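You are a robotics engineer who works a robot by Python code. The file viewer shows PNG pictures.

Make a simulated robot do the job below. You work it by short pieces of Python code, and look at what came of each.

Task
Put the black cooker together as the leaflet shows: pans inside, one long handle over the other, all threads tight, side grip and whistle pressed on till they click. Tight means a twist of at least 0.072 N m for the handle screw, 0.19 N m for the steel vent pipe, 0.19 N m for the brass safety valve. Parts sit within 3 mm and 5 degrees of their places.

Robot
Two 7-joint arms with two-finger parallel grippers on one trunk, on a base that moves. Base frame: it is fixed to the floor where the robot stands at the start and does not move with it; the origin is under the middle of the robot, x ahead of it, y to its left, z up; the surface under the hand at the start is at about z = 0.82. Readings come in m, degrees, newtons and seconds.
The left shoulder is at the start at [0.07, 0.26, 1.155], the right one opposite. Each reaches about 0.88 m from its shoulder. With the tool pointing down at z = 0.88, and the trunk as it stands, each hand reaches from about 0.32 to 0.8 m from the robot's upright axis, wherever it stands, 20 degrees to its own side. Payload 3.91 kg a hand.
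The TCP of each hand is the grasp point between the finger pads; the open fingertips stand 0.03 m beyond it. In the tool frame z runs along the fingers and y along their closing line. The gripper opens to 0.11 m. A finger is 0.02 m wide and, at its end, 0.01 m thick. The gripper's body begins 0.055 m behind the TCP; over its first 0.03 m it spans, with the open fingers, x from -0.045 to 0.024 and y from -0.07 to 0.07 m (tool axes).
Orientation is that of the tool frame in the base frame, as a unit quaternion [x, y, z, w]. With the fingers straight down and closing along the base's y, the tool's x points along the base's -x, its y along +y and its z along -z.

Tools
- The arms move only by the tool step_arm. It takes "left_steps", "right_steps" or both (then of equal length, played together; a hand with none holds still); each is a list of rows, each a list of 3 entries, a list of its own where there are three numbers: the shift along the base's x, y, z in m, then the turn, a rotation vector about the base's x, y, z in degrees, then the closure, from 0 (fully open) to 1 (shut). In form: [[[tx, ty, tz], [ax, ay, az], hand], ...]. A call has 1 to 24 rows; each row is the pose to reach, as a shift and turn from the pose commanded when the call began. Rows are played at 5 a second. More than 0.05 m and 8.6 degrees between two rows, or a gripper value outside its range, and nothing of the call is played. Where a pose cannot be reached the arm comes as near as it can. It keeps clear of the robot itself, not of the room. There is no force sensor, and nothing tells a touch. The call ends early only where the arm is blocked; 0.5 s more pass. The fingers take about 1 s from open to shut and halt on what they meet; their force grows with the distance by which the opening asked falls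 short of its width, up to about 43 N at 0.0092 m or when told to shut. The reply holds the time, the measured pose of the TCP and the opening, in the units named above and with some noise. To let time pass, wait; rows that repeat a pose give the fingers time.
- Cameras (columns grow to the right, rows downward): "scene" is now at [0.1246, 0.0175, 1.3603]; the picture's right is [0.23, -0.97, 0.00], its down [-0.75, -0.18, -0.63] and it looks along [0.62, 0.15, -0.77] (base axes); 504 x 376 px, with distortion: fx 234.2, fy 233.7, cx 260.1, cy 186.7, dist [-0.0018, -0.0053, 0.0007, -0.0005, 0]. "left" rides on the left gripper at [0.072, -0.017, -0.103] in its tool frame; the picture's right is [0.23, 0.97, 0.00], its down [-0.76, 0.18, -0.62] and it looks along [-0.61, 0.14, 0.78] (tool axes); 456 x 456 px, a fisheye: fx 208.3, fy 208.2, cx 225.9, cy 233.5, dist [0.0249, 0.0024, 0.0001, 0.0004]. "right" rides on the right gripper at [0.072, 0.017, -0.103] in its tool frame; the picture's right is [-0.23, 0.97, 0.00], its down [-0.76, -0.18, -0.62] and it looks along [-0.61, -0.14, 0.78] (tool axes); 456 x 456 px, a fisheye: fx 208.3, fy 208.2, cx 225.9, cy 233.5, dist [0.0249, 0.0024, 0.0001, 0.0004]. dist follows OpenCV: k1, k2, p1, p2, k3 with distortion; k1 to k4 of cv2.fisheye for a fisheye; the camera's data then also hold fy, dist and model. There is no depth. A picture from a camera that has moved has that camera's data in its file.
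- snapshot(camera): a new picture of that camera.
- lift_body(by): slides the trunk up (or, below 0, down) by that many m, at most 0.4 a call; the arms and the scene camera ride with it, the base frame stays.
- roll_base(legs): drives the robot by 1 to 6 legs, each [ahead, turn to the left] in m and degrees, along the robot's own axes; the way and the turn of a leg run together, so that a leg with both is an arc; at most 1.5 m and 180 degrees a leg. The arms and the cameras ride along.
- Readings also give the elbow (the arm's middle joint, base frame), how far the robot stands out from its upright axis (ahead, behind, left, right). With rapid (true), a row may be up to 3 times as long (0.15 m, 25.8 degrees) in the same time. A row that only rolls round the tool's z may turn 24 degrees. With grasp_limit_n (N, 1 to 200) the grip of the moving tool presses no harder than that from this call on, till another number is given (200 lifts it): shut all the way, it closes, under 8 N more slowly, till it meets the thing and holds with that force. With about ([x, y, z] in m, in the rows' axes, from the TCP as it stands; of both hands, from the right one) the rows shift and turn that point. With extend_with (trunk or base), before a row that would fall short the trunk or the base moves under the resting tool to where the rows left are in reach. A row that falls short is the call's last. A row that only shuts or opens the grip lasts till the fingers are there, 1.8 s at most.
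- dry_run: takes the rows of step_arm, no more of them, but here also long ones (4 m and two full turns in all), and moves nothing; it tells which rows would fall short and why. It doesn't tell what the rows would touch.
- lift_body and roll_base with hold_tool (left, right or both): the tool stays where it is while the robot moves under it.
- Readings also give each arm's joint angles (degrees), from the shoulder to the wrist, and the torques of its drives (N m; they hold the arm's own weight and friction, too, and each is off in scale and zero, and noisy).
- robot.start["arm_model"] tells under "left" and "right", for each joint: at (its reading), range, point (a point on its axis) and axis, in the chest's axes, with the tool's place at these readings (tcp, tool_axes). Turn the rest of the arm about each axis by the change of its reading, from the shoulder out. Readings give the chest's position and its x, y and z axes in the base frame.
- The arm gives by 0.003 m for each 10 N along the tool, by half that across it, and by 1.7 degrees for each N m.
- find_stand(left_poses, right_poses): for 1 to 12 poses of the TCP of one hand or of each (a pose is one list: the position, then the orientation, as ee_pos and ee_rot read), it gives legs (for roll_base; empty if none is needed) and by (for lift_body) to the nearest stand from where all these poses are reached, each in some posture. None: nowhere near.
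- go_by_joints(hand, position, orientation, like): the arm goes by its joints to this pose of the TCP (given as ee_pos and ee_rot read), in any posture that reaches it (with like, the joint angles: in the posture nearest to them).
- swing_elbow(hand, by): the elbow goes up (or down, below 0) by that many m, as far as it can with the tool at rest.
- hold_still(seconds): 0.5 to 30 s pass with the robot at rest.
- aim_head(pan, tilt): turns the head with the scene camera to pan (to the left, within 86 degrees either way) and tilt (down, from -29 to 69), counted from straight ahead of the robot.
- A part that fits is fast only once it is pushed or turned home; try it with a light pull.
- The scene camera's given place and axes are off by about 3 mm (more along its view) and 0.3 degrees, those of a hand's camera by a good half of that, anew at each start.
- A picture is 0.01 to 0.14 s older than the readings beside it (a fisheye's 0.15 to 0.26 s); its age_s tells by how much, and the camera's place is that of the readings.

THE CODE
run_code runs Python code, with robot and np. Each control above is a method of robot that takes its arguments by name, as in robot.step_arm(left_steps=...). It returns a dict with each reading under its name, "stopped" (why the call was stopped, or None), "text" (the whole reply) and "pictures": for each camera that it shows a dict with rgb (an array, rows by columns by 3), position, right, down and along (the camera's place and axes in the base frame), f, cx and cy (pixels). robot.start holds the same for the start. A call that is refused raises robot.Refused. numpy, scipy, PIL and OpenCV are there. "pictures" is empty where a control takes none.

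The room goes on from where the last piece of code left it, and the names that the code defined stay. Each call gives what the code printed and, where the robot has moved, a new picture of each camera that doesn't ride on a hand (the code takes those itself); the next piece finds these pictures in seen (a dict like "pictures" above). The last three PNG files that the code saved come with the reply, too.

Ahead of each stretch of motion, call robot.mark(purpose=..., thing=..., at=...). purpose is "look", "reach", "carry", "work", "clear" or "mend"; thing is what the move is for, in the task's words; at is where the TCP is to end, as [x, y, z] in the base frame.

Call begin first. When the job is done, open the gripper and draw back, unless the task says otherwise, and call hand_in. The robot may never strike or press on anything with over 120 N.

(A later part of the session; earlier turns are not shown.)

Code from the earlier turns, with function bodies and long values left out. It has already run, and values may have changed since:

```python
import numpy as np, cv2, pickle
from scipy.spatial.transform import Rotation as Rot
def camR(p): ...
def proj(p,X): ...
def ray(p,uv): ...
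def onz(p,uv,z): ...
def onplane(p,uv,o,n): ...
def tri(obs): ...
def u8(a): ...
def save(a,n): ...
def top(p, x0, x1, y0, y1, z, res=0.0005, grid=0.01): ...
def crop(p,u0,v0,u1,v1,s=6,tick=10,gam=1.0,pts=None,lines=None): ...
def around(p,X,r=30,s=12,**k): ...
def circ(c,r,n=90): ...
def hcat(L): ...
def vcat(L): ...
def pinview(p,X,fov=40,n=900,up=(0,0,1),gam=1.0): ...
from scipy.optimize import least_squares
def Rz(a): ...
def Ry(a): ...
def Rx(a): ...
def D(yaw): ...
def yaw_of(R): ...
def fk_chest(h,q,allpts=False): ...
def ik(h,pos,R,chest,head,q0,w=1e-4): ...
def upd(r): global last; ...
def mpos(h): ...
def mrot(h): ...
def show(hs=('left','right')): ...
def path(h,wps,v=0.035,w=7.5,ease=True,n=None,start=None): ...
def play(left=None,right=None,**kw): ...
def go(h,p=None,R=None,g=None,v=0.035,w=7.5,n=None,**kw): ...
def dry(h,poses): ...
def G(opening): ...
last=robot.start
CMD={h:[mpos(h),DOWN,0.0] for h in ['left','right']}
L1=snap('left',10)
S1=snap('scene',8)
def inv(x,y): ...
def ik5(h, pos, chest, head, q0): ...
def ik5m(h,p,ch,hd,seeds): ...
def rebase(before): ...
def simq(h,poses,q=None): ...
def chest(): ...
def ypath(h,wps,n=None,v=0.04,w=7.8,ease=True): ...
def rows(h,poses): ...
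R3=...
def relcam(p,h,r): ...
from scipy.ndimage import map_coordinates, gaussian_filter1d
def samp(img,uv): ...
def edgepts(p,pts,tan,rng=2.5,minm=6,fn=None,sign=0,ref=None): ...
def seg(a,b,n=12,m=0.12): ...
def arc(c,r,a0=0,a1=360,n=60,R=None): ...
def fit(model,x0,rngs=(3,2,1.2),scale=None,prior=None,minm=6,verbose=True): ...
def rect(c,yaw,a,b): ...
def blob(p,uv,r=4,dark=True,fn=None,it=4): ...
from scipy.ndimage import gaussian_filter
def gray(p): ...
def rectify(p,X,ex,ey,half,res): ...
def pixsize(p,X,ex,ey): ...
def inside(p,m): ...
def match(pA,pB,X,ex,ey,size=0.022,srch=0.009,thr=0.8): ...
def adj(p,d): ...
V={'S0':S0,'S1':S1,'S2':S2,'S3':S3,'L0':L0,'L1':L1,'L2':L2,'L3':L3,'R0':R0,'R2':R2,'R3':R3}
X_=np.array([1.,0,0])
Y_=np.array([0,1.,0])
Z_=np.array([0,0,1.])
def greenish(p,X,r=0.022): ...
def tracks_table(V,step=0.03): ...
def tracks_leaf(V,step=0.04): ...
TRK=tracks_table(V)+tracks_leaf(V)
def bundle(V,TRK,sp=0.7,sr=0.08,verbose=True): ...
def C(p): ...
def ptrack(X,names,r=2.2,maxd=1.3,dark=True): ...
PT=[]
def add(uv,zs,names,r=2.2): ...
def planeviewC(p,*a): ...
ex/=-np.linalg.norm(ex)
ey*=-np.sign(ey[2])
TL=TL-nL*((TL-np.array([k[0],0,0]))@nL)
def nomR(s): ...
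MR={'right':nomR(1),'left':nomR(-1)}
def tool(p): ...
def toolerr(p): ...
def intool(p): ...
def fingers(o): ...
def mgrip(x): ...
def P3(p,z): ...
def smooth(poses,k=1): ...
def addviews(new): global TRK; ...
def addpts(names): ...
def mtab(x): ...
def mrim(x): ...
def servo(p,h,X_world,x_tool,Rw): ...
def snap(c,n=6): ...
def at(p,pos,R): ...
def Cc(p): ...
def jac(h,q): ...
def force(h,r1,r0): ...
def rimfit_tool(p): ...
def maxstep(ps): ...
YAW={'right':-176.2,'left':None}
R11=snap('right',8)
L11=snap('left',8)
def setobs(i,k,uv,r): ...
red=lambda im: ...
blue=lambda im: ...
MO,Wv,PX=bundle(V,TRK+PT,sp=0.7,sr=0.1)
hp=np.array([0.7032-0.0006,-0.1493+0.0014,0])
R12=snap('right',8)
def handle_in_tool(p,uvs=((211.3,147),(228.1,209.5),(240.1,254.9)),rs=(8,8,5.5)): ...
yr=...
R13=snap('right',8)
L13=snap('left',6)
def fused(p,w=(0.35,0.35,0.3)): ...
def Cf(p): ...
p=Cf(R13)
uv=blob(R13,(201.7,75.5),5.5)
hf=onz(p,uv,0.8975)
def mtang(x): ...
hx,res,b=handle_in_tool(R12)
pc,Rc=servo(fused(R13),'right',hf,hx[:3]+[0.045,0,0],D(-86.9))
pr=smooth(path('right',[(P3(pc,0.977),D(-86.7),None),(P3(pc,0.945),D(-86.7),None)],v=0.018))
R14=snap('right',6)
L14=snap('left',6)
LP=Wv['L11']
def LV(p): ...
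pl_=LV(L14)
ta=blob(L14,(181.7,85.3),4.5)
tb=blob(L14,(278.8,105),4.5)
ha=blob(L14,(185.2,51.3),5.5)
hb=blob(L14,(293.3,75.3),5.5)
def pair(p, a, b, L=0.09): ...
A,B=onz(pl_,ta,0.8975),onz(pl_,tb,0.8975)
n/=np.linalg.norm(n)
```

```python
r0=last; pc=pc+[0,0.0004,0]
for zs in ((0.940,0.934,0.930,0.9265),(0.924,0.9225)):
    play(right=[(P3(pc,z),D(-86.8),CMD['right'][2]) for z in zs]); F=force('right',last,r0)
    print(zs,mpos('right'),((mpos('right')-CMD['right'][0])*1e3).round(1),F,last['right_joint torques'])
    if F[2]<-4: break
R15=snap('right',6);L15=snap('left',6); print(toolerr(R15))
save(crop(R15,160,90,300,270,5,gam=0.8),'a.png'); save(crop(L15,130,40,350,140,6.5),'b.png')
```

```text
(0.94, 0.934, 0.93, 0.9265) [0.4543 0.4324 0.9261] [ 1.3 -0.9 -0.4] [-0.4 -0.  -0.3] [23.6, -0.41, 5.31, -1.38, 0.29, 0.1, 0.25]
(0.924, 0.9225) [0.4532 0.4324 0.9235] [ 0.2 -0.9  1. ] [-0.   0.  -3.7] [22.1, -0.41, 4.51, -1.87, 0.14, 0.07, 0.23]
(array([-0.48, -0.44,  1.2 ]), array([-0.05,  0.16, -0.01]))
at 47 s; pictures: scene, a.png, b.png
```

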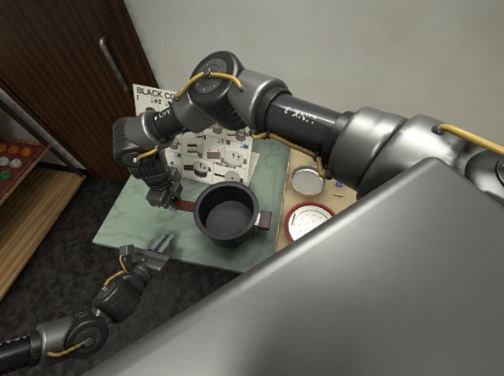

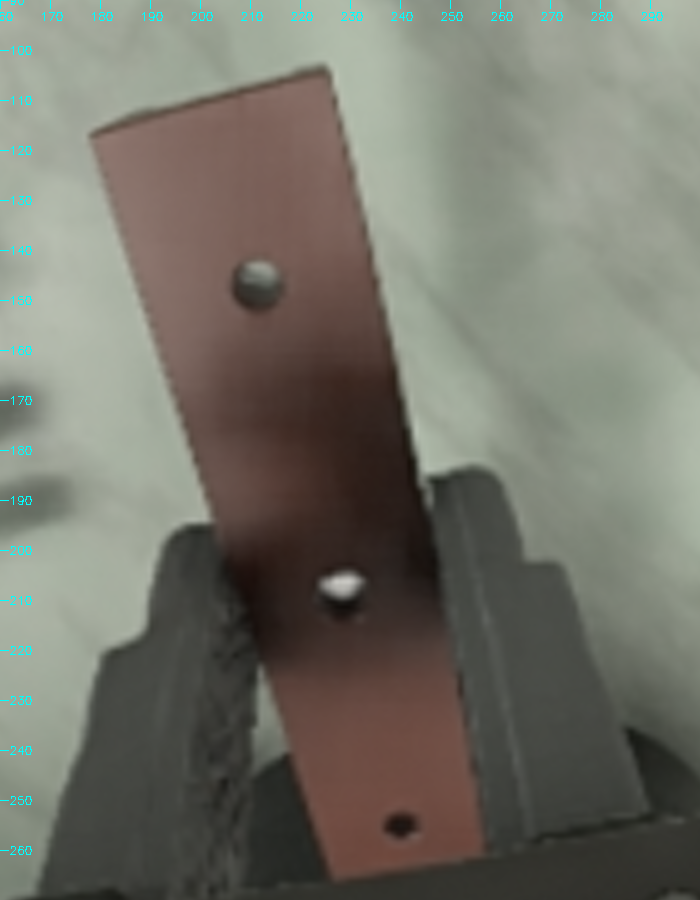

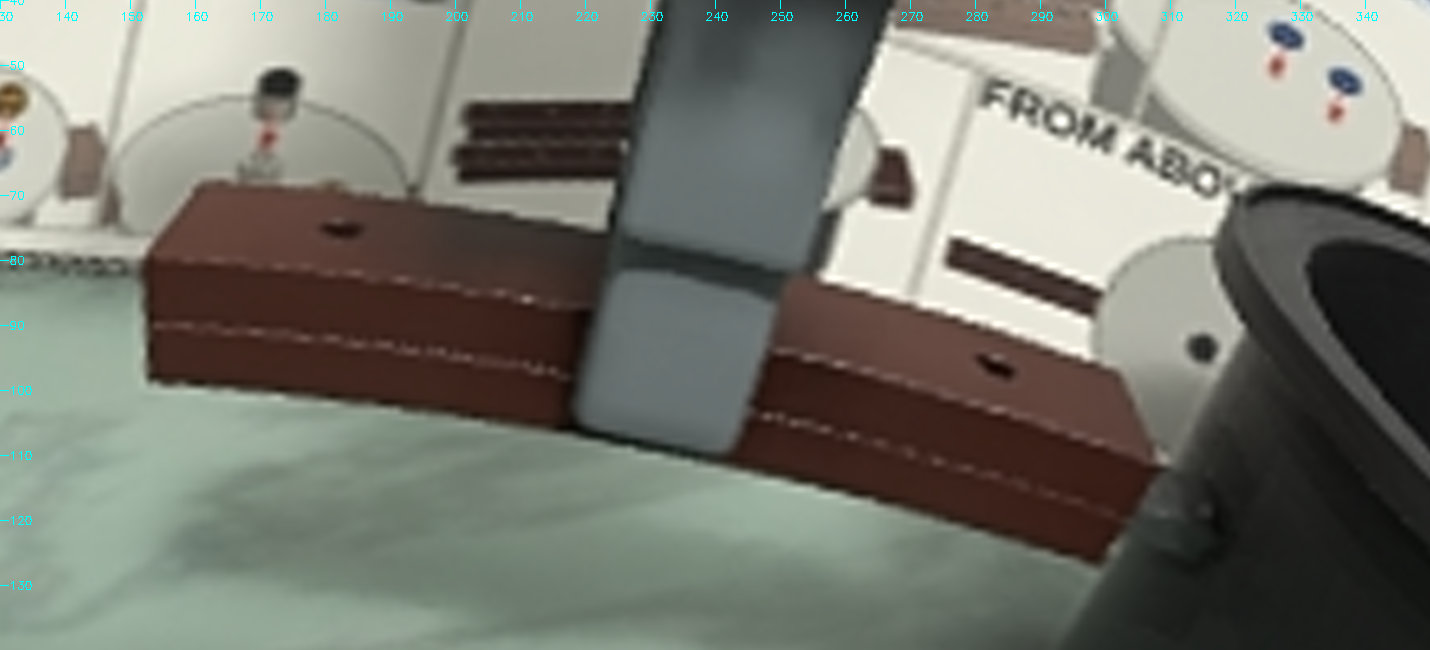

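```python
V['R12']=R12
PT[6][2]['R12']=blob(R12,(307.7,141.8),6.5); PT[7][2]['R12']=blob(R12,(308.5,245.7),4.5); PT[5][2]['R12']=blob(R12,(376.8,227.3),4.5)
for i,uv in enumerate([(211.3,147.1),(228.26,209.5),(240.25,254.96)]): PT[i][2]['R12']=np.array(uv)
def circfit_px(p,uv,r,rng=1.5):
    """centre of a roughly round outline in pixels"""
    img=np.asarray(p['rgb'],np.float32); uv=np.array(uv,float)
    for it in range(3):
        a=np.linspace(0,2*np.pi,40,endpoint=False); n=np.c_[np.cos(a),np.sin(a)]; s=np.arange(r-rng-1,r+rng+1.01,0.1)
        pr=samp(img,uv+s[None,:,None]*n[:,None]); g=np.linalg.norm(gaussian_filter1d(pr,4,axis=1,order=1),axis=2)[:,10:-10]
        rr=s[10:-10][g.argmax(1)]; P=uv+rr[:,None]*n
        x=least_squares(lambda x:np.linalg.norm(P-x[:2],axis=1)-x[2],np.r_[uv,r],loss='soft_l1',f_scale=0.2).x; uv=x[:2]; r=x[2]
    return uv,r
blu=lambda im:im[...,2]-im[...,0]
SC=[]
for o in ({'R12':(215.3,59.2),'R11':(218,73.2),'R3':(348.4,217.8)},{'R12':(204.6,19.2),'R11':(212.6,51.9),'R3':(357.8,207)},{'R11':(206.9,31),'R3':(367.7,196.7)},{'R11':(201.5,11.3),'R3':(377.6,185.6)}):
    o={k:np.array(v,float) for k,v in o.items()}; SC.append((tri([(C(V[k]),o[k]) for k in o])[0],'pt',o))
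o={'R12':blob(R12,(357.6,56.8),9,dark=True,fn=blu),'R11':blob(R11,(300.6,65.5),6,dark=True,fn=blu)}; W2=(tri([(C(V[k]),o[k]) for k in o])[0],'pt',o)
o={'R11':blob(R11,(169.3,163),5.5,fn=blu),'R3':blob(R3,(276.4,232.6),4.5,fn=blu),'R12':blob(R12,(139.8,214.5),8,fn=blu)}; W1=(tri([(C(V[k]),o[k]) for k in o])[0],'pt',o)
o={'R11':np.array([316.6,29.3]),'R3':np.array([391.5,228])}; VA=(tri([(C(V[k]),o[k]) for k in o])[0],'pt',o)
EX=SC+[W1,W2,VA]
MO_prev=dict(MO)
MO2,Wv,PX=bundle(V,TRK+PT+EX,sp=0.7,sr=0.1,verbose=False); print(MO2)
for t_,P_ in zip(EX,PX[-len(EX):]): print(list(t_[2]),P_.round(4),[round(float(np.linalg.norm(proj(Wv[k],P_)-t_[2][k])),2) for k in t_[2]])
SP=PX[-len(EX):][:4]
print('head dia',2*circfit_px(R12,(215.3,59.2),7.5)[1]*pixsize(Wv['R12'],SP[0],X_,Y_))
print('block',tri([(Wv['R12'],(205,85)),(Wv['R11'],(212,86))]),tri([(Wv['R12'],(237.5,76.5)),(Wv['R11'],(229.7,82.3))]))
save(hcat([around(Wv['R3'],SP[1],20,14),around(Wv['L0'],SP[1],20,14)]),'a.png')
save(hcat([around(LV(L11),TL+ex*0.315+ey*0.135,18,14),crop(L1,140,75,165,100,20),crop(L1,186,152,211,177,20)]),'b.png')
```

```text
{'scene': array([ 0.85757389,  0.45655641,  0.36273656, -0.41923557,  0.03411084,
       -0.10788317]), 'left': array([ 0.82301516,  0.81209581, -0.30922739,  0.15347733,  0.08985299,
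        0.0061819 ]), 'right': array([-1.47835513,  0.68407224, -3.32292994, -0.06597006,  0.11078943,
        0.27184958])}
['R12', 'R11', 'R3'] [ 0.7969 -0.1584  0.8453] [0.08, 0.22, 0.24]
['R12', 'R11', 'R3'] [ 0.821  -0.1571  0.8451] [0.12, 0.26, 0.08]
['R11', 'R3'] [ 0.8446 -0.1558  0.8466] [0.09, 0.14]
['R11', 'R3'] [ 0.8682 -0.1546  0.8471] [0.09, 0.14]
['R11', 'R3', 'R12'] [ 0.7041 -0.0787  0.8357] [0.25, 0.12, 0.21]
['R12', 'R11'] [ 0.7986 -0.2517  0.8287] [0.04, 0.07]
['R11', 'R3'] [ 0.8399 -0.27    0.8424] [0.11, 0.21]
head dia 0.0070042923192136525
block (array([ 0.78461779, -0.14878186,  0.82487801]), [0.23, 0.13]) (array([ 0.78524848, -0.16865268,  0.84054821]), [0.49, 0.26])
at 47 s; pictures: a.png, b.png
```

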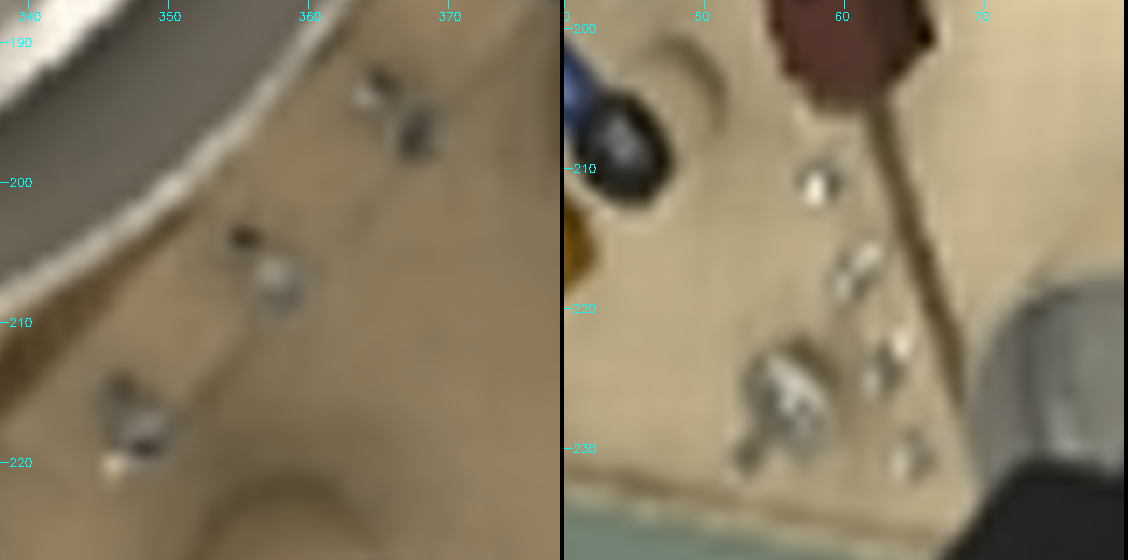

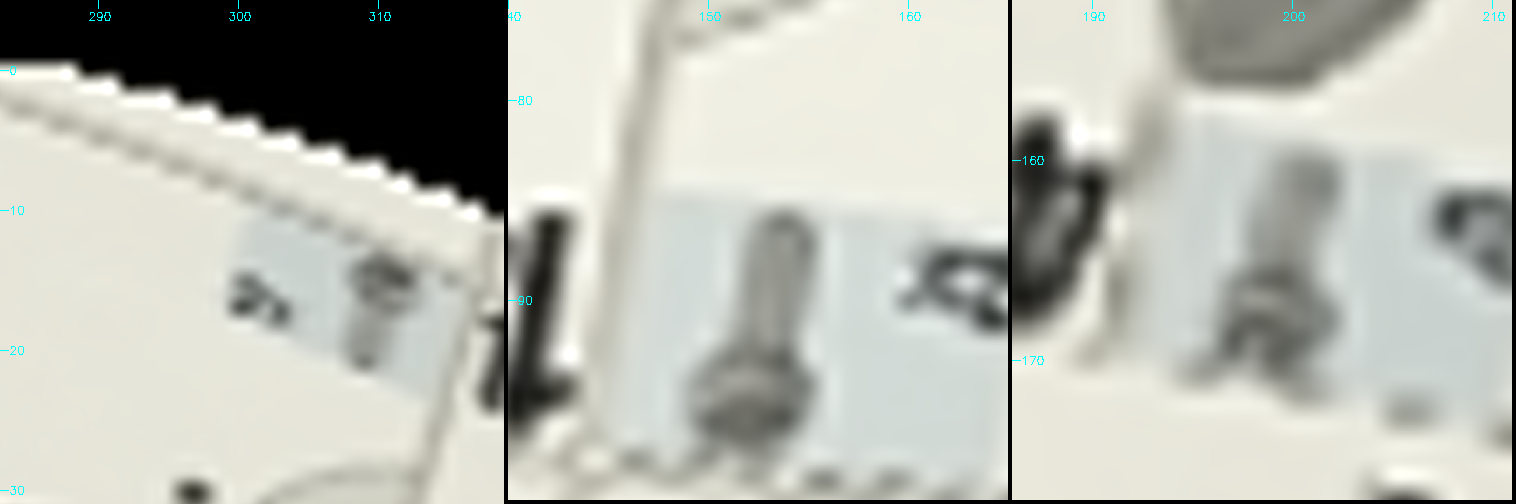

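```python
def vline(p,uv,xy):
    r=ray(p,uv); o=p['position']; t=((np.array(xy[:2])-o[:2])@r[:2])/(r[:2]@r[:2]); return o+t*r
print('block top',vline(Wv['R3'],(355.3,204),SP[1]),vline(Wv['R3'],(346.6,214.8),SP[0]))
print('wall',onz(C(S1),[(250,105.5),(400,122)],0.822),onz(Wv['R3'],[(300,23),(400,130)],0.822))
MO['scene'],MO['left']=MO2['scene'],MO2['left']; MO['right']=MO2['right'].copy()
hx,res,b=handle_in_tool(R12); MO['right']=MO['right']+np.r_[MR['right'].T@np.array([0,-hx[1]*1e3,0]),0,0,0]; print(hx*1e3,MO['right'])
pc0=CMD['right'][0].copy()
pr0=[(P3(pc0,0.9235),D(-86.8),G(o)) for o in (0.024,0.036,0.042)]
sp=SP[0]+[0,0.0012,0]
pr=pr0+smooth(path('right',[(P3(pc0,0.965),D(-87),G(0.042)),([0.475,0.30,1.0],D(-103),G(0.035)),([0.66,0.0,0.99],D(-152),G(0.024)),(P3(sp,0.925),D(-176.5),G(0.018)),(P3(sp,0.892),D(-176.5),G(0.018))],n=21,start=pr0[-1]))
print(maxstep(pr),dry('right',pr))
robot.mark(purpose='reach',thing='handle screw',at=[0.797,-0.158,0.87])
play(right=pr); YAW['right']=-176.5; show(['right'])
R16=snap('right',8);L16=snap('left',6); print(toolerr(R16))
save(crop(R16,160,80,330,250,7,gam=0.8),'a.png'); save(crop(L16,130,40,350,140,6.5),'b.png')
```

```text
block top [ 0.82119663 -0.15708931  0.83602449] [ 0.79793546 -0.15853436  0.83744153]
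wall [[ 0.95679956  0.2552887   0.822     ]
 [ 0.98263072 -0.3314103   0.822     ]] [[ 0.96501214  0.07536629  0.822     ]
 [ 0.96456722 -0.13866589  0.822     ]]
[-0.85441447  0.6207183  16.07958897  1.91006566 -1.3587    ] [-2.08304238  0.7937618  -3.23567892 -0.06597006  0.11078943  0.27184958]
(np.float64(0.04), 5.6) every row is in reach
right pos [ 0.7979 -0.1589  0.8932] err(mm) [ 1.  -1.7  1.2] rerr [-0.23  0.11 -0.18] yaw -176.7 open 0.0183
   q [76.2, 75.3, -121.4, 79.1, -45.6, 4.1, -40.6] tq [11.92, 6.21, 4.96, -1.3, 0.18, 0.05, 0.28]
   t 52.5 stopped None chest [0.0837, 0.0355, 1.3648] base [0.0865, 0.034, 46.4]
(array([ 0.86, -1.32,  1.03]), array([-0.16,  0.13, -0.24]))
at 52 s; pictures: scene, a.png, b.png
```

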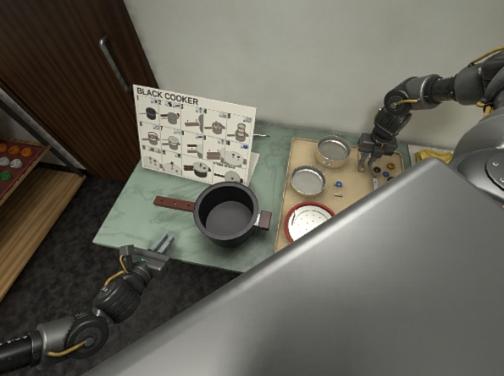

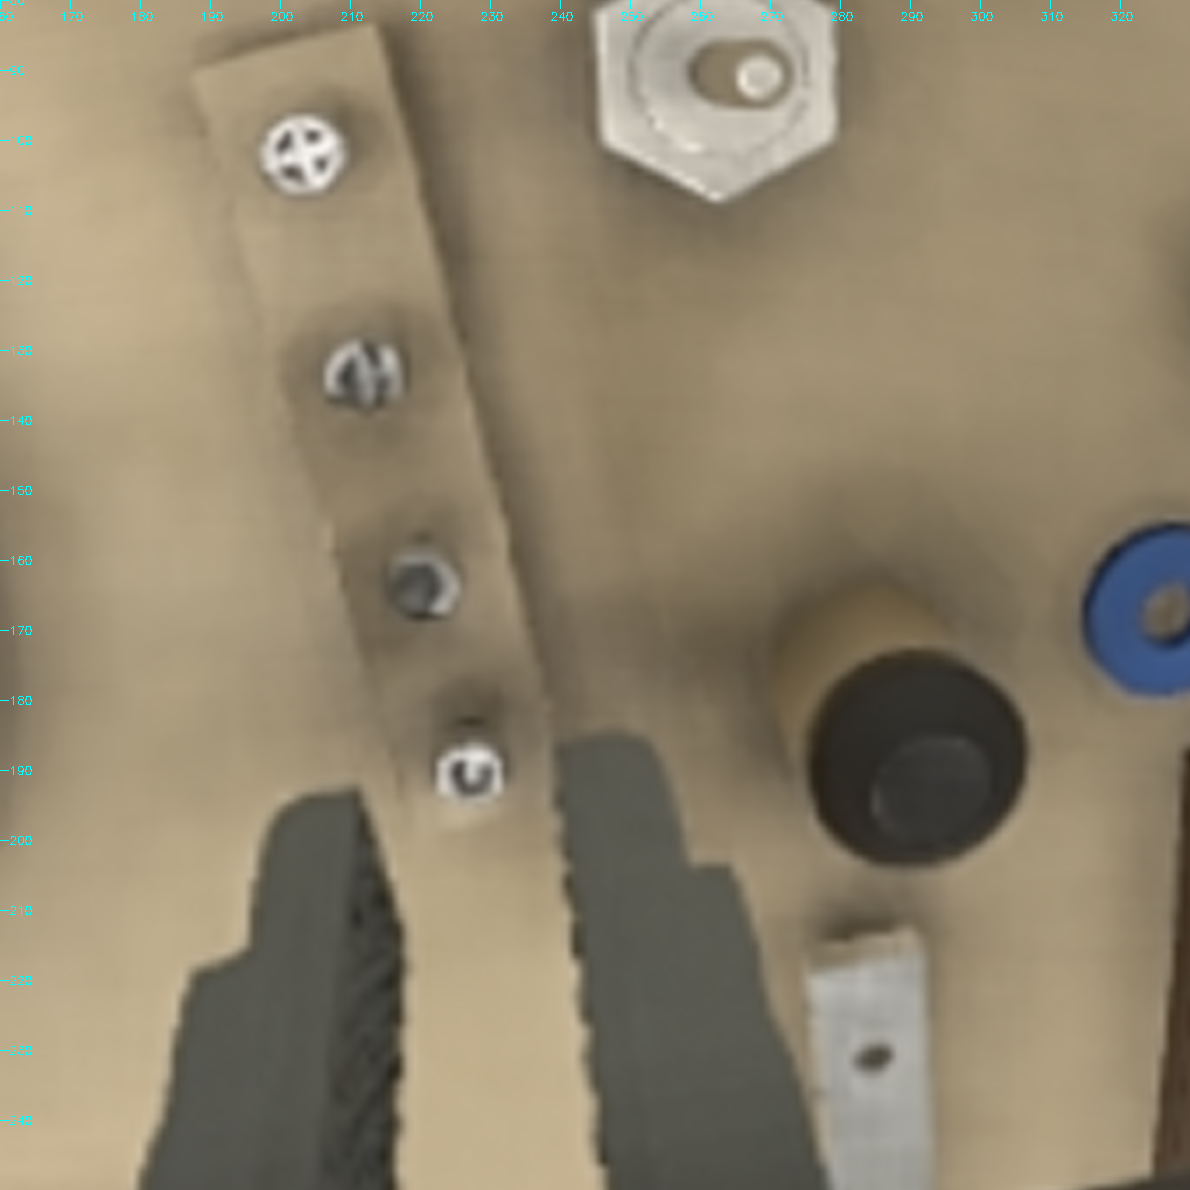

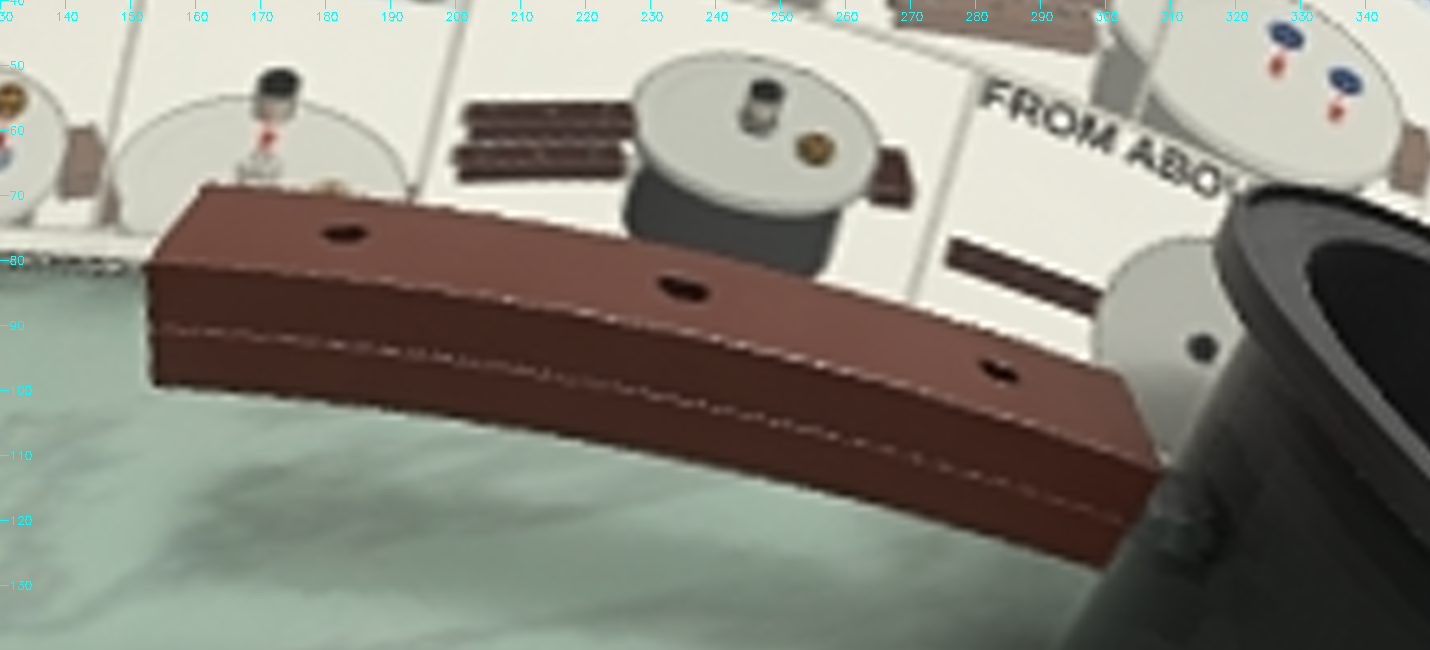

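```python
V['R16']=fused(R16)
for t_,uv,r in zip(SC,[(227,190.5),(220.4,163.3),(211.8,133.7),(203.2,101.8)],[4.7,5.2,5.6,5.9]):
    b,rr=circfit_px(R16,uv,r,1.0); t_[2]['R16']=b; print(b,rr)
for t_,k,uv,r in [(SC[0],'R12',(215.3,59.2),7.4),(SC[1],'R12',(204.6,19.2),7.4)]+[(SC[i],'R11',SC[i][2]['R11'],4) for i in range(4)]:
    print(k,uv,circfit_px(V[k],uv,r,1.0))
PT[6][2]['R16']=blob(R16,(284.7,231),4.5); W2[2]['R16']=blob(R16,(326.5,167.3),7,fn=blu)
MO2,Wv,PX=bundle(V,TRK+PT+EX,sp=0.7,sr=0.1,verbose=False); print(MO2['right'])
for t_,P_ in zip(EX,PX[-len(EX):]): print(list(t_[2]),P_.round(4),[round(float(np.linalg.norm(proj(Wv[k],P_)-t_[2][k])),2) for k in t_[2]])
SP=PX[-len(EX):][:4]
def cam2tool(pw,X):
    """world point seen by BA camera pw -> tool frame, by the current mount"""
    q=intool(pw); return q['position']+camR(q)@(camR(pw).T@(np.array(X)-pw['position']))
print([(cam2tool(Wv['R16'],X)*1e3).round(2) for X in SP])
print('R16 pose',toolerr(R16),(Wv['R16']['position']-Cc(R16)['position'])*1e3)
```

```text
[227.70532764 190.06283532] 3.5248543308844926
[219.93181353 163.58658455] 5.210300014384624
[211.82455973 133.86255948] 5.36160441255247
[203.15403828 102.00675999] 5.5355115789427565
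R12 (215.3, 59.2) (array([215.65832298,  58.95075573]), np.float64(6.834433503571187))
R12 (204.6, 19.2) (array([204.89141717,  19.66809221]), np.float64(5.510201385763614))
R11 [218.   73.2] (array([218.35008011,  73.03024994]), np.float64(3.5844992443666213))
R11 [212.6  51.9] (array([212.88235646,  52.50306322]), np.float64(3.125473911257318))
R11 [206.9  31. ] (array([207.38596591,  31.5473272 ]), np.float64(3.074952493038029))
R11 [201.5  11.3] (array([201.25849569,  11.1561717 ]), np.float64(2.568478208274276))
[-1.50225006  0.62151209 -3.25459689 -0.06824886  0.10748683  0.28287299]
['R12', 'R11', 'R3', 'R16'] [ 0.7967 -0.1584  0.8453] [0.22, 0.13, 0.26, 0.69]
['R12', 'R11', 'R3', 'R16'] [ 0.8206 -0.1571  0.8459] [0.1, 0.15, 0.39, 0.17]
['R11', 'R3', 'R16'] [ 0.8444 -0.1557  0.8468] [0.08, 0.13, 0.05]
['R11', 'R3', 'R16'] [ 0.8682 -0.1545  0.8472] [0.25, 0.14, 0.15]
['R11', 'R3', 'R12'] [ 0.704  -0.0786  0.8357] [0.23, 0.15, 0.21]
['R12', 'R11', 'R16'] [ 0.7984 -0.2516  0.8287] [0.06, 0.06, 0.13]
['R11', 'R3'] [ 0.8397 -0.2698  0.8426] [0.1, 0.19]
[array([-1.23, -0.68, 46.94]), array([22.69, -0.68, 46.33]), array([46.57, -0.64, 45.41]), array([70.35, -0.5 , 44.94])]
R16 pose (array([ 0.86, -1.32,  1.03]), array([-0.16,  0.13, -0.24])) [ 1.24583277 -1.66226266  0.21211624]
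at 52 s; pictures: none, as the robot has not moved
```

```python
q=intool(R16); print(onz(q,(227,190.5),0.047)*1e3)
Rr=CMD['right'][1]; tgt=CMD['right'][0]+Rr.apply([-0.0011,-0.0008,0.0218]); print(tgt)
Rn=D(-176.4)
pr=[(P3(tgt,z),Rn,G(0.016)) for z in (0.887,0.879,0.873,tgt[2])]+[(tgt,Rn,1.0)]*5
play(right=pr,grasp_limit_n=22); show(['right'])
R17=snap('right',8); print(toolerr(R17))
save(crop(intool(R17),190,160,270,230,14,gam=0.8,lines=[circ([0,0,0.0245],0.0035)]),'a.png')
```

```text
[-1.6146734  -0.77638081 47.        ]
[ 0.79570783 -0.15644827  0.8702    ]
right pos [ 0.7965 -0.1569  0.8705] err(mm) [ 0.8 -0.5  0.3] rerr [-0.11 -0.23 -0.16] yaw -176.6 open 0.008
   q [72.1, 73.2, -121.5, 76.9, -41.3, 4.5, -39.7] tq [11.53, 7.24, 4.36, -1.62, 0.23, 0.1, 0.24]
   t 55.3 stopped None chest [0.0841, 0.0357, 1.3648] base [0.0865, 0.034, 46.4]
(array([-0.46, -0.8 ,  1.28]), array([-0.16, -0.22, -0.32]))
at 55 s; pictures: scene, a.png
```

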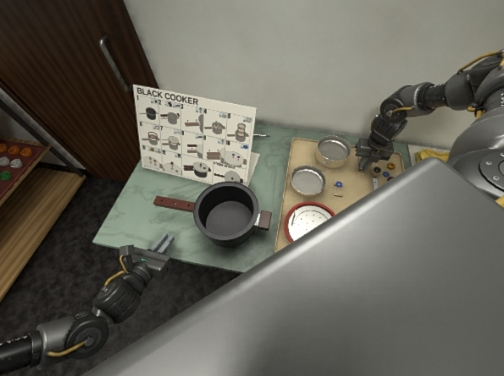

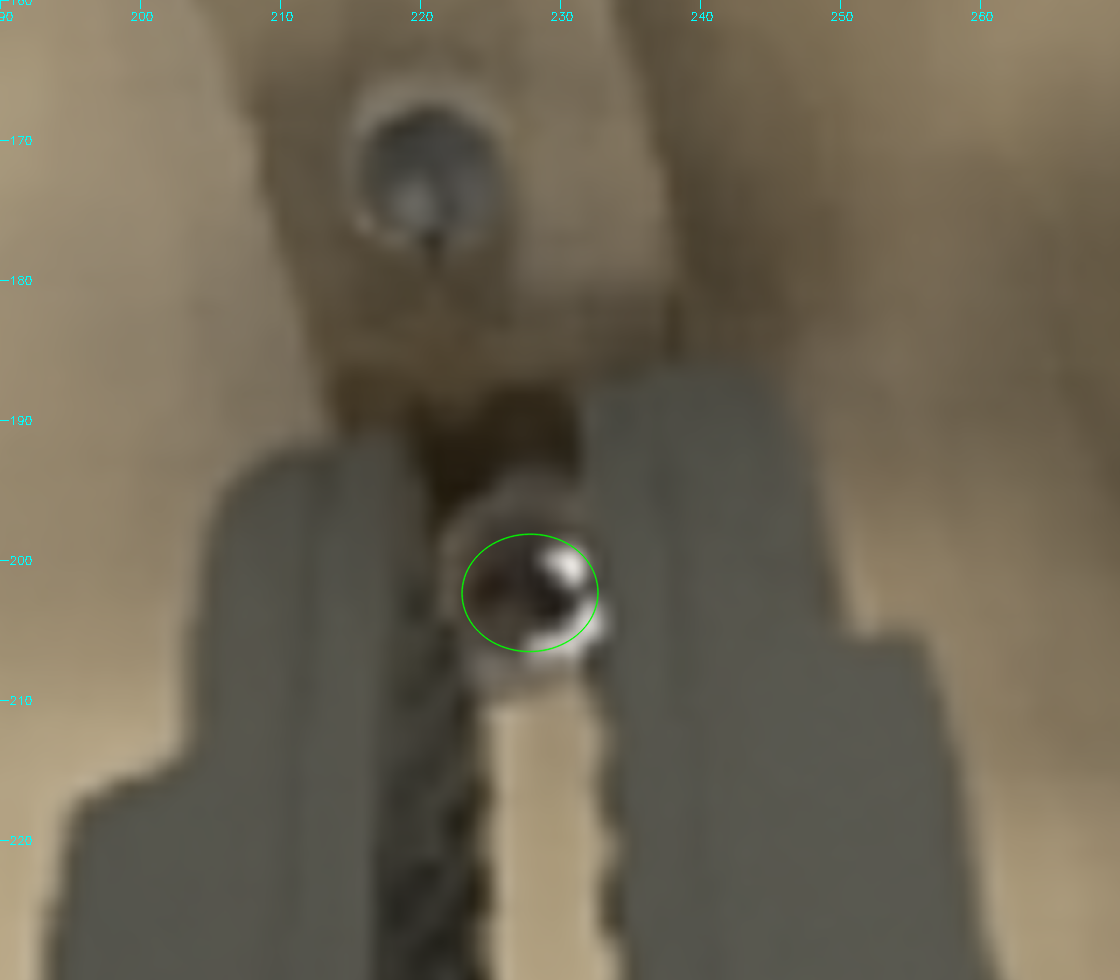

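```python
robot.mark(purpose='carry',thing='handle screw',at=[0.45,0.478,0.945])
p0=CMD['right'][0].copy()
play(right=[(P3(p0,z),D(y),1.0) for z,y in ((0.876,-176.4),(0.886,-176.4),(0.90,-175),(0.918,-170))]); YAW['right']=-170
R18=snap('right',8)
HO=np.array([0.4503,0.4775,0.9075])
pr,yr=ypath('right',[([0.76,-0.12,0.98],-150,None),([0.60,0.06,1.02],-97,None),([0.465,0.33,1.02],-35,None),(P3(HO,0.985),0,None),(P3(HO,0.962),3.2,None)],n=24,w=8.2)
pr=smooth(pr); print(maxstep(pr),dry('right',pr))
save(crop(intool(R18),190,160,270,230,14,gam=0.8,lines=[circ([0,0,0.0245],0.004),circ([0,0,0.0435],0.0022)]),'a.png')
```

```text
(np.float64(0.038), 7.7) every row is in reach
at 57 s; pictures: scene, a.png
```

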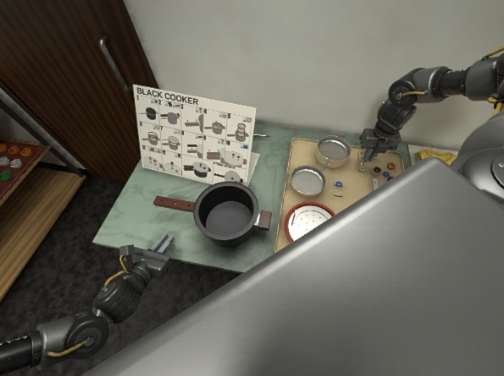

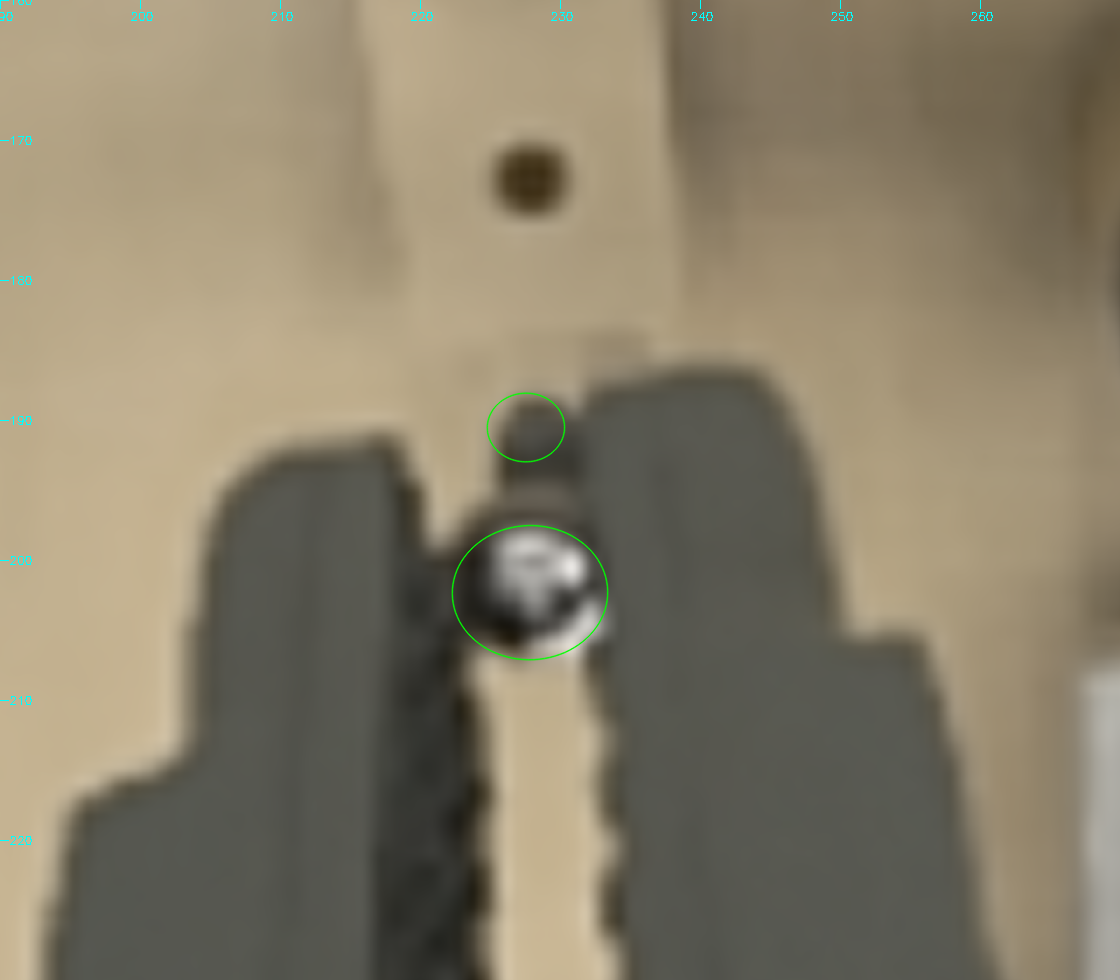

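```python
play(right=pr); YAW['right']=yr; show(['right'])
R19=snap('right',8);L19=snap('left',8); print(toolerr(R19))
save(crop(R19,190,150,270,230,12,gam=0.7),'a.png'); save(crop(L19,150,30,220,100,14),'b.png')
```

```text
right pos [0.4511 0.4772 0.9618] err(mm) [ 0.8 -0.3 -0.2] rerr [-0.    0.11  0.12] yaw 3.3 open 0.008
   q [87.3, -17.4, -126.7, 49.4, -59.7, 20.4, -153.8] tq [23.27, 0.07, 3.97, -3.07, 0.13, 0.22, 0.21]
   t 61.9 stopped None chest [0.0857, 0.0361, 1.3609] base [0.0865, 0.034, 46.4]
(array([-0.3 , -1.76, -0.12]), array([-0.22,  0.13, -0.01]))
at 62 s; pictures: scene, a.png, b.png
```

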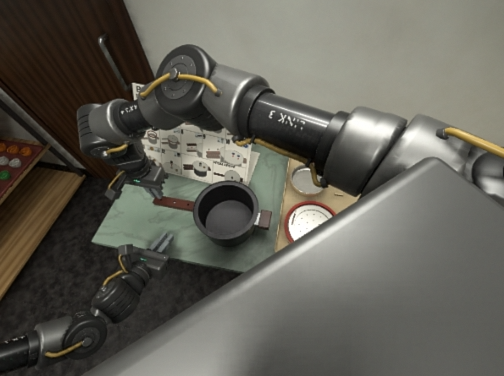

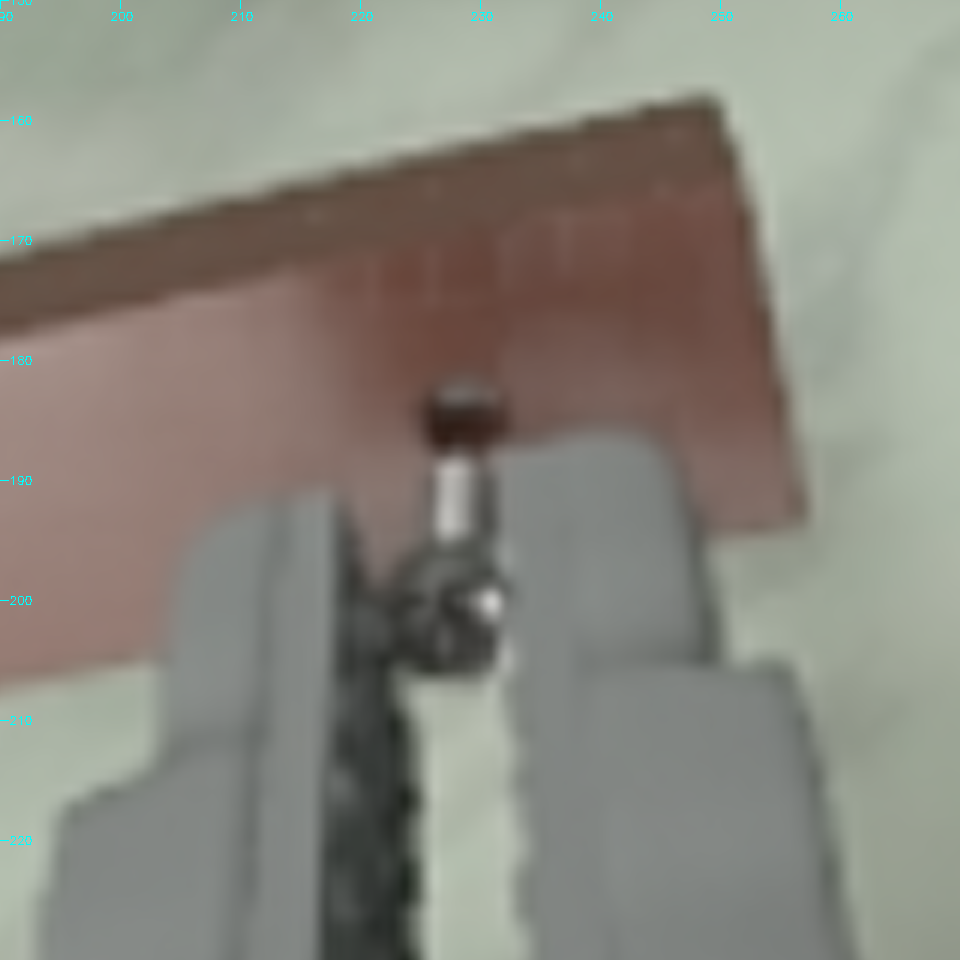

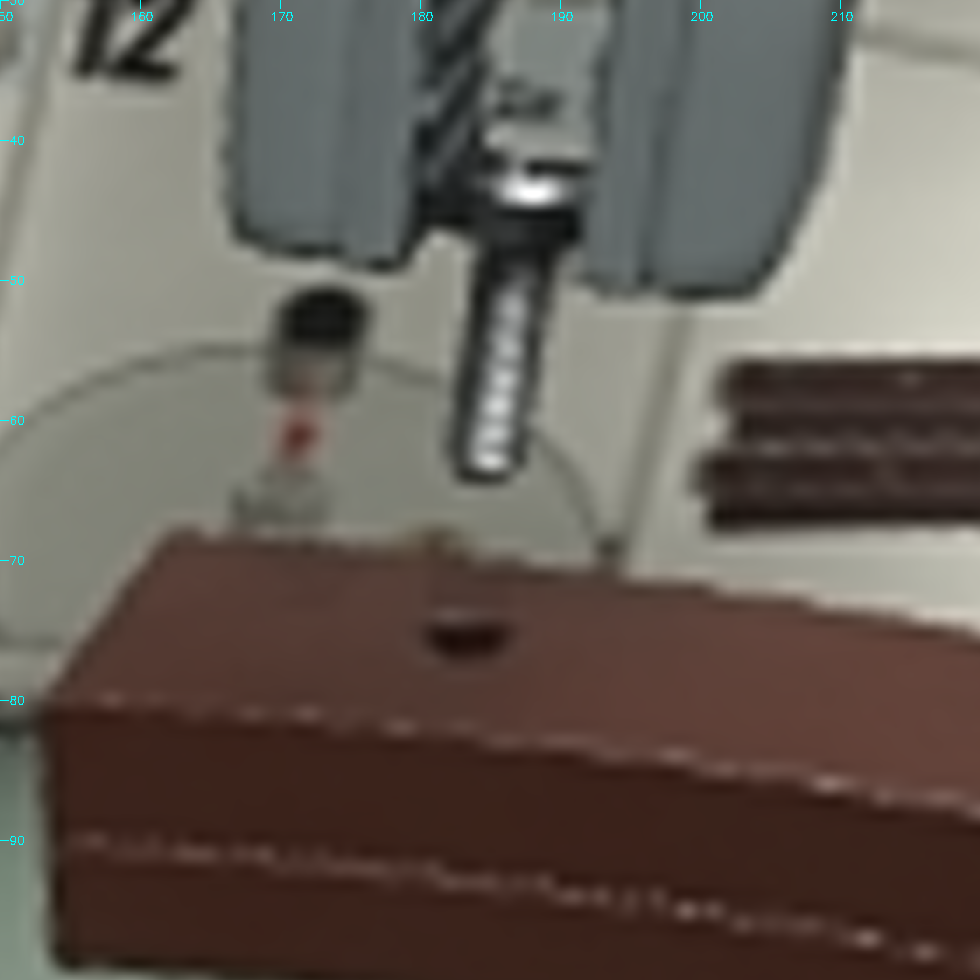

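```python
def tie(pR,pL,uR,uL,z):
    """shift the right camera so that both see the same point at height z"""
    X=onz(pL,uL,z); q=dict(pR); q['position']=pR['position']+(X-onz(pR,uR,z)); return q,X
pR,Hh=tie(Cf(R19),LV(L19),(228.7,184.3),(183.2,75.6),0.9075); print(Hh,pR['position']-Cf(R19)['position'])
for n,a,b in (('tip',(228.4,190.6),(184.9,63.4)),('head',(227.7,202.3),(188,42.3))):
    X,e=tri([(pR,a),(LV(L19),b)]); print(n,((X-Hh)*1e3).round(2),e,'tool',(cam2tool(pR,X)*1e3).round(2))
print('hole in tool',(cam2tool(pR,Hh)*1e3).round(2))
```

```text
[0.45032387 0.47702192 0.9075    ] [ 0.00015582 -0.00082124  0.        ]
tip [-1.000e-02 -4.300e-01  1.178e+01] [0.04, 0.04] tool [ 0.2   0.72 42.61]
head [-0.4  -1.13 30.98] [0.06, 0.06] tool [6.700e-01 1.000e-02 2.341e+01]
hole in tool [ 0.15  1.17 54.39]
at 62 s; pictures: none, as the robot has not moved
```

```python
r0=last; p0=CMD['right'][0].copy(); Rn=CMD['right'][1]
pa=p0+[0.0001,0.0005,0]; pb=p0+[0.0003,0.001,0]
pr=[(P3(pa,z),Rn,1.0) for z in (0.957,0.952,0.949,0.947)]+[(P3(pb,z),Rn,1.0) for z in (0.9445,0.942,0.9402)]
play(right=pr); show(['right']); print(force('right',last,r0))
R20=snap('right',6);L20=snap('left',8); print(toolerr(R20))
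save(hcat([crop(R20,195,165,265,235,9,gam=0.7),crop(L20,150,35,220,105,9,gam=0.7)]),'a.png')
```

```text
right pos [0.4512 0.4781 0.9395] err(mm) [ 0.6 -0.4 -0.7] rerr [-0.    0.11  0.01] yaw 3.2 open 0.008
   q [84.5, -18.7, -129.0, 45.6, -58.1, 20.9, -154.8] tq [23.0, 0.44, 3.68, -3.05, 0.08, 0.12, 0.22]
   t 63.5 stopped None chest [0.0853, 0.0364, 1.3609] base [0.0865, 0.034, 46.4]
[ 0.5  0.  -0.9]
(array([ 0.16, -1.49,  0.13]), array([-0.09,  0.07, -0.22]))
at 64 s; pictures: scene, a.png
```

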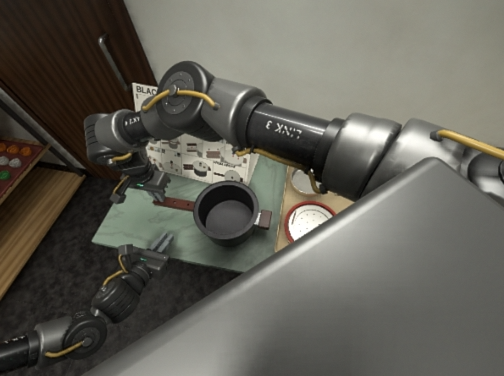

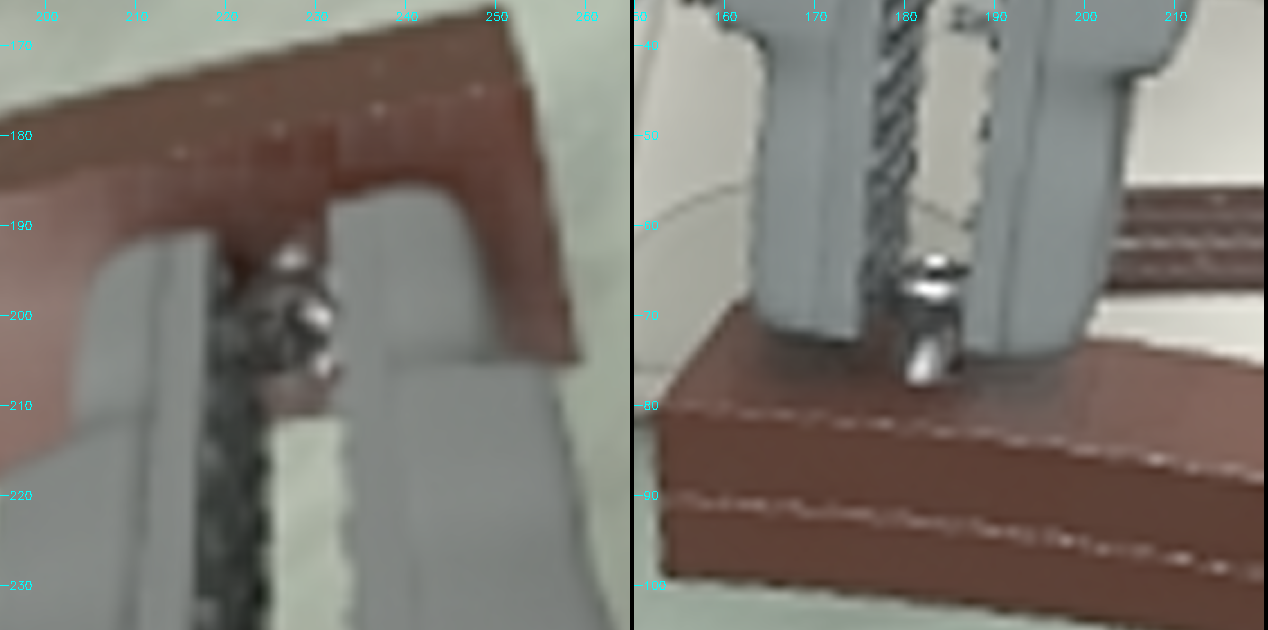

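```python
def shift(pA,pB,box,init=(0,0)):
    u0,v0,u1,v1=box; A=np.log(np.asarray(pA['rgb'],np.float32)+10); B=np.log(np.asarray(pB['rgb'],np.float32)+10)
    A=gaussian_filter(A,(0.7,0.7,0))-gaussian_filter(A,(3,3,0)); B=gaussian_filter(B,(0.7,0.7,0))-gaussian_filter(B,(3,3,0))
    U,W=np.meshgrid(np.arange(u0,u1),np.arange(v0,v1)); uv=np.stack([U,W],-1).astype(float); a=samp(A,uv).ravel()
    def f(d):
        b=samp(B,uv+d).ravel(); return b/np.linalg.norm(b)-a/np.linalg.norm(a)
    best=min([(np.sum(f(np.array(init)+[i,j])**2),i,j) for i in range(-3,4) for j in range(-3,4)])
    return least_squares(f,np.array(init)+np.array(best[1:])+0.01,diff_step=1e-2,x_scale=1).x.round(2)
def hshift(p): return shift(L16,p,(147,82,170,104)),shift(L16,p,(290,108,308,130))
print(hshift(L20))
print('fingertips',onplane(LV(L20),[(171,72.6),(192,74.5)],[0.4413,0,0],X_).round(4),'head',vline(LV(L20),(183.7,64.8),Hh).round(4))
def roll(pos,y0,y1,z0,z1,g,ecc=(0,0),step=22):
    """poses rolling about the vertical through pos; ecc = tool-frame xy of the screw axis"""
    n=max(int(np.ceil(abs(y1-y0)/step)),1); out=[]
    for i in range(1,n+1):
        f=i/n; R=D(y0+f*(y1-y0)); out.append((P3(pos,z0+f*(z1-z0))-R.apply([ecc[0],ecc[1],0]),R,g))
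    return out
ecc=(0.0005,0.0); AX=CMD['right'][0]+CMD['right'][1].apply([ecc[0],ecc[1],0])
robot.mark(purpose='work',thing='handle screw',at=[0.4505,0.478,0.938])
play(right=[(P3(CMD['right'][0],0.9392),CMD['right'][1],1.0)]); print(force('right',last,r0),last['right_joint torques'])
La=snap('left',6); print(hshift(La))
try:
    play(right=roll(AX,3.2,-176.8,0.9392,0.9388,1.0,ecc)); YAW['right']=-176.8
except robot.Refused as e: print(e)
show(['right']); print(force('right',last,r0))
L21=snap('left',8);R21=snap('right',4); print(hshift(L21))
save(hcat([crop(La,160,50,210,100,10,gam=0.7),crop(L21,160,50,210,100,10,gam=0.7),crop(R21,200,175,255,225,10,gam=0.7)]),'a.png')
```

```text
(array([-0.31,  0.07]), array([-0.51, -0.3 ]))
fingertips [[0.4413 0.4854 0.913 ]
 [0.4413 0.4679 0.9137]] head [0.4502 0.4774 0.9179]
[-0.3  0.1  1.6] [24.11, -0.82, 3.54, -3.41, 0.13, 0.24, 0.23]
(array([-0.42,  0.32]), array([-0.4 , -0.13]))
right pos [0.4498 0.4779 0.9371] err(mm) [ 0.2 -0.5 -1.7] rerr [ 0.    0.   -0.11] yaw -176.9 open 0.008
   q [72.5, -18.7, -88.1, 25.1, -77.8, -13.8, -4.8] tq [24.03, -3.12, 3.83, 1.56, 0.26, 0.24, 0.27]
   t 66.5 stopped None chest [0.0857, 0.0362, 1.3624] base [0.0865, 0.034, 46.4]
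[-4.2  0.8  3.5]
(array([-0.63, -0.25]), array([-0.83, -0.55]))
at 66 s; pictures: scene, a.png
```

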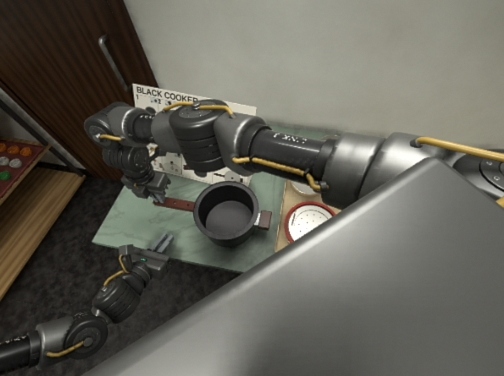

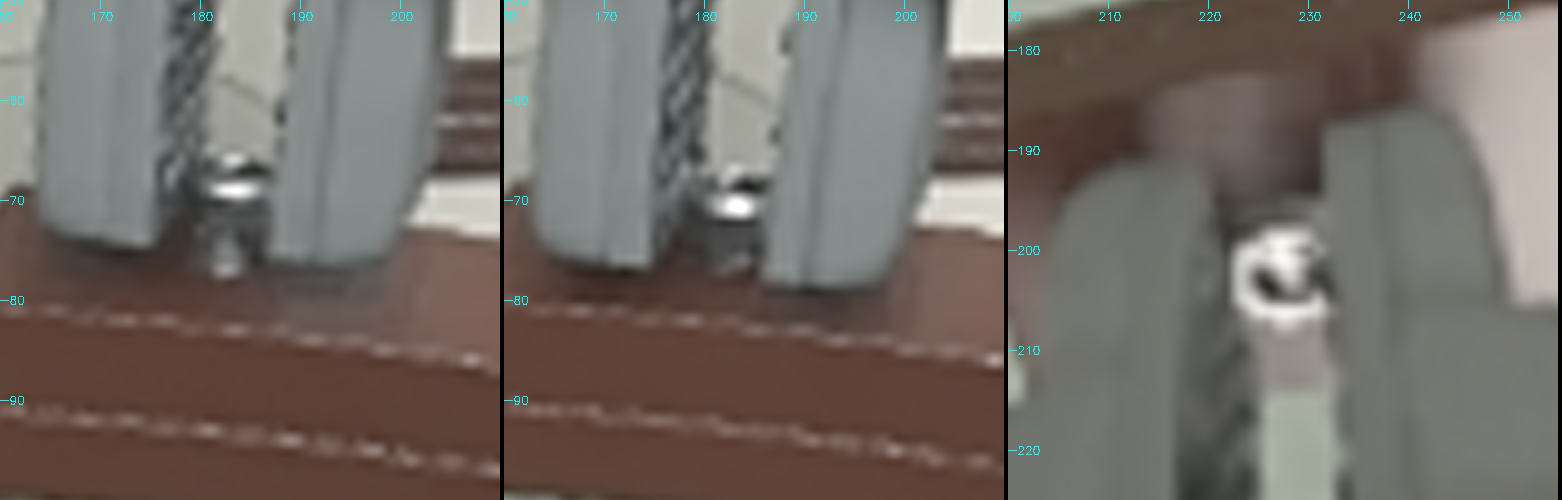

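```python
def bg(p): return shift(L16,p,(100,30,146,75)),shift(L16,p,(110,130,190,180))
for p in (L20,La,L21): print(bg(p),hshift(p))
p1=CMD['right'][0].copy()
pr=[(p1,CMD['right'][1],G(0.014))]+roll(AX,-176.8,3.2,0.9392,0.9402,G(0.014),(0,0))
play(right=pr); YAW['right']=3.2; show(['right'])
L22=snap('left',8);R22=snap('right',6); print(bg(L22),hshift(L22))
save(hcat([crop(L22,160,50,210,100,14,gam=0.7),crop(R22,200,175,255,225,14,gam=0.7)]),'a.png')
```

```text
(array([0.15, 0.03]), array([ 0.15, -0.19])) (array([-0.31,  0.07]), array([-0.51, -0.3 ]))
(array([0.16, 0.06]), array([ 0.15, -0.18])) (array([-0.42,  0.32]), array([-0.4 , -0.13]))
(array([ 0.05, -0.02]), array([ 0.14, -0.15])) (array([-0.63, -0.25]), array([-0.83, -0.55]))
right pos [0.4509 0.477  0.9401] err(mm) [ 0.8 -1.5 -0.1] rerr [-0.11 -0.23  0.35] yaw 3.6 open 0.0142
   q [85.0, -19.3, -132.3, 46.3, -55.3, 22.8, -152.5] tq [23.06, -0.26, 3.13, -3.43, 0.24, 0.21, 0.21]
   t 69.2 stopped None chest [0.0845, 0.0366, 1.364] base [0.0865, 0.034, 46.4]
(array([-0.02, -0.02]), array([-0.1, -0.3])) (array([-0.93, -0.2 ]), array([-1.23, -0.69]))
at 69 s; pictures: scene, a.png
```

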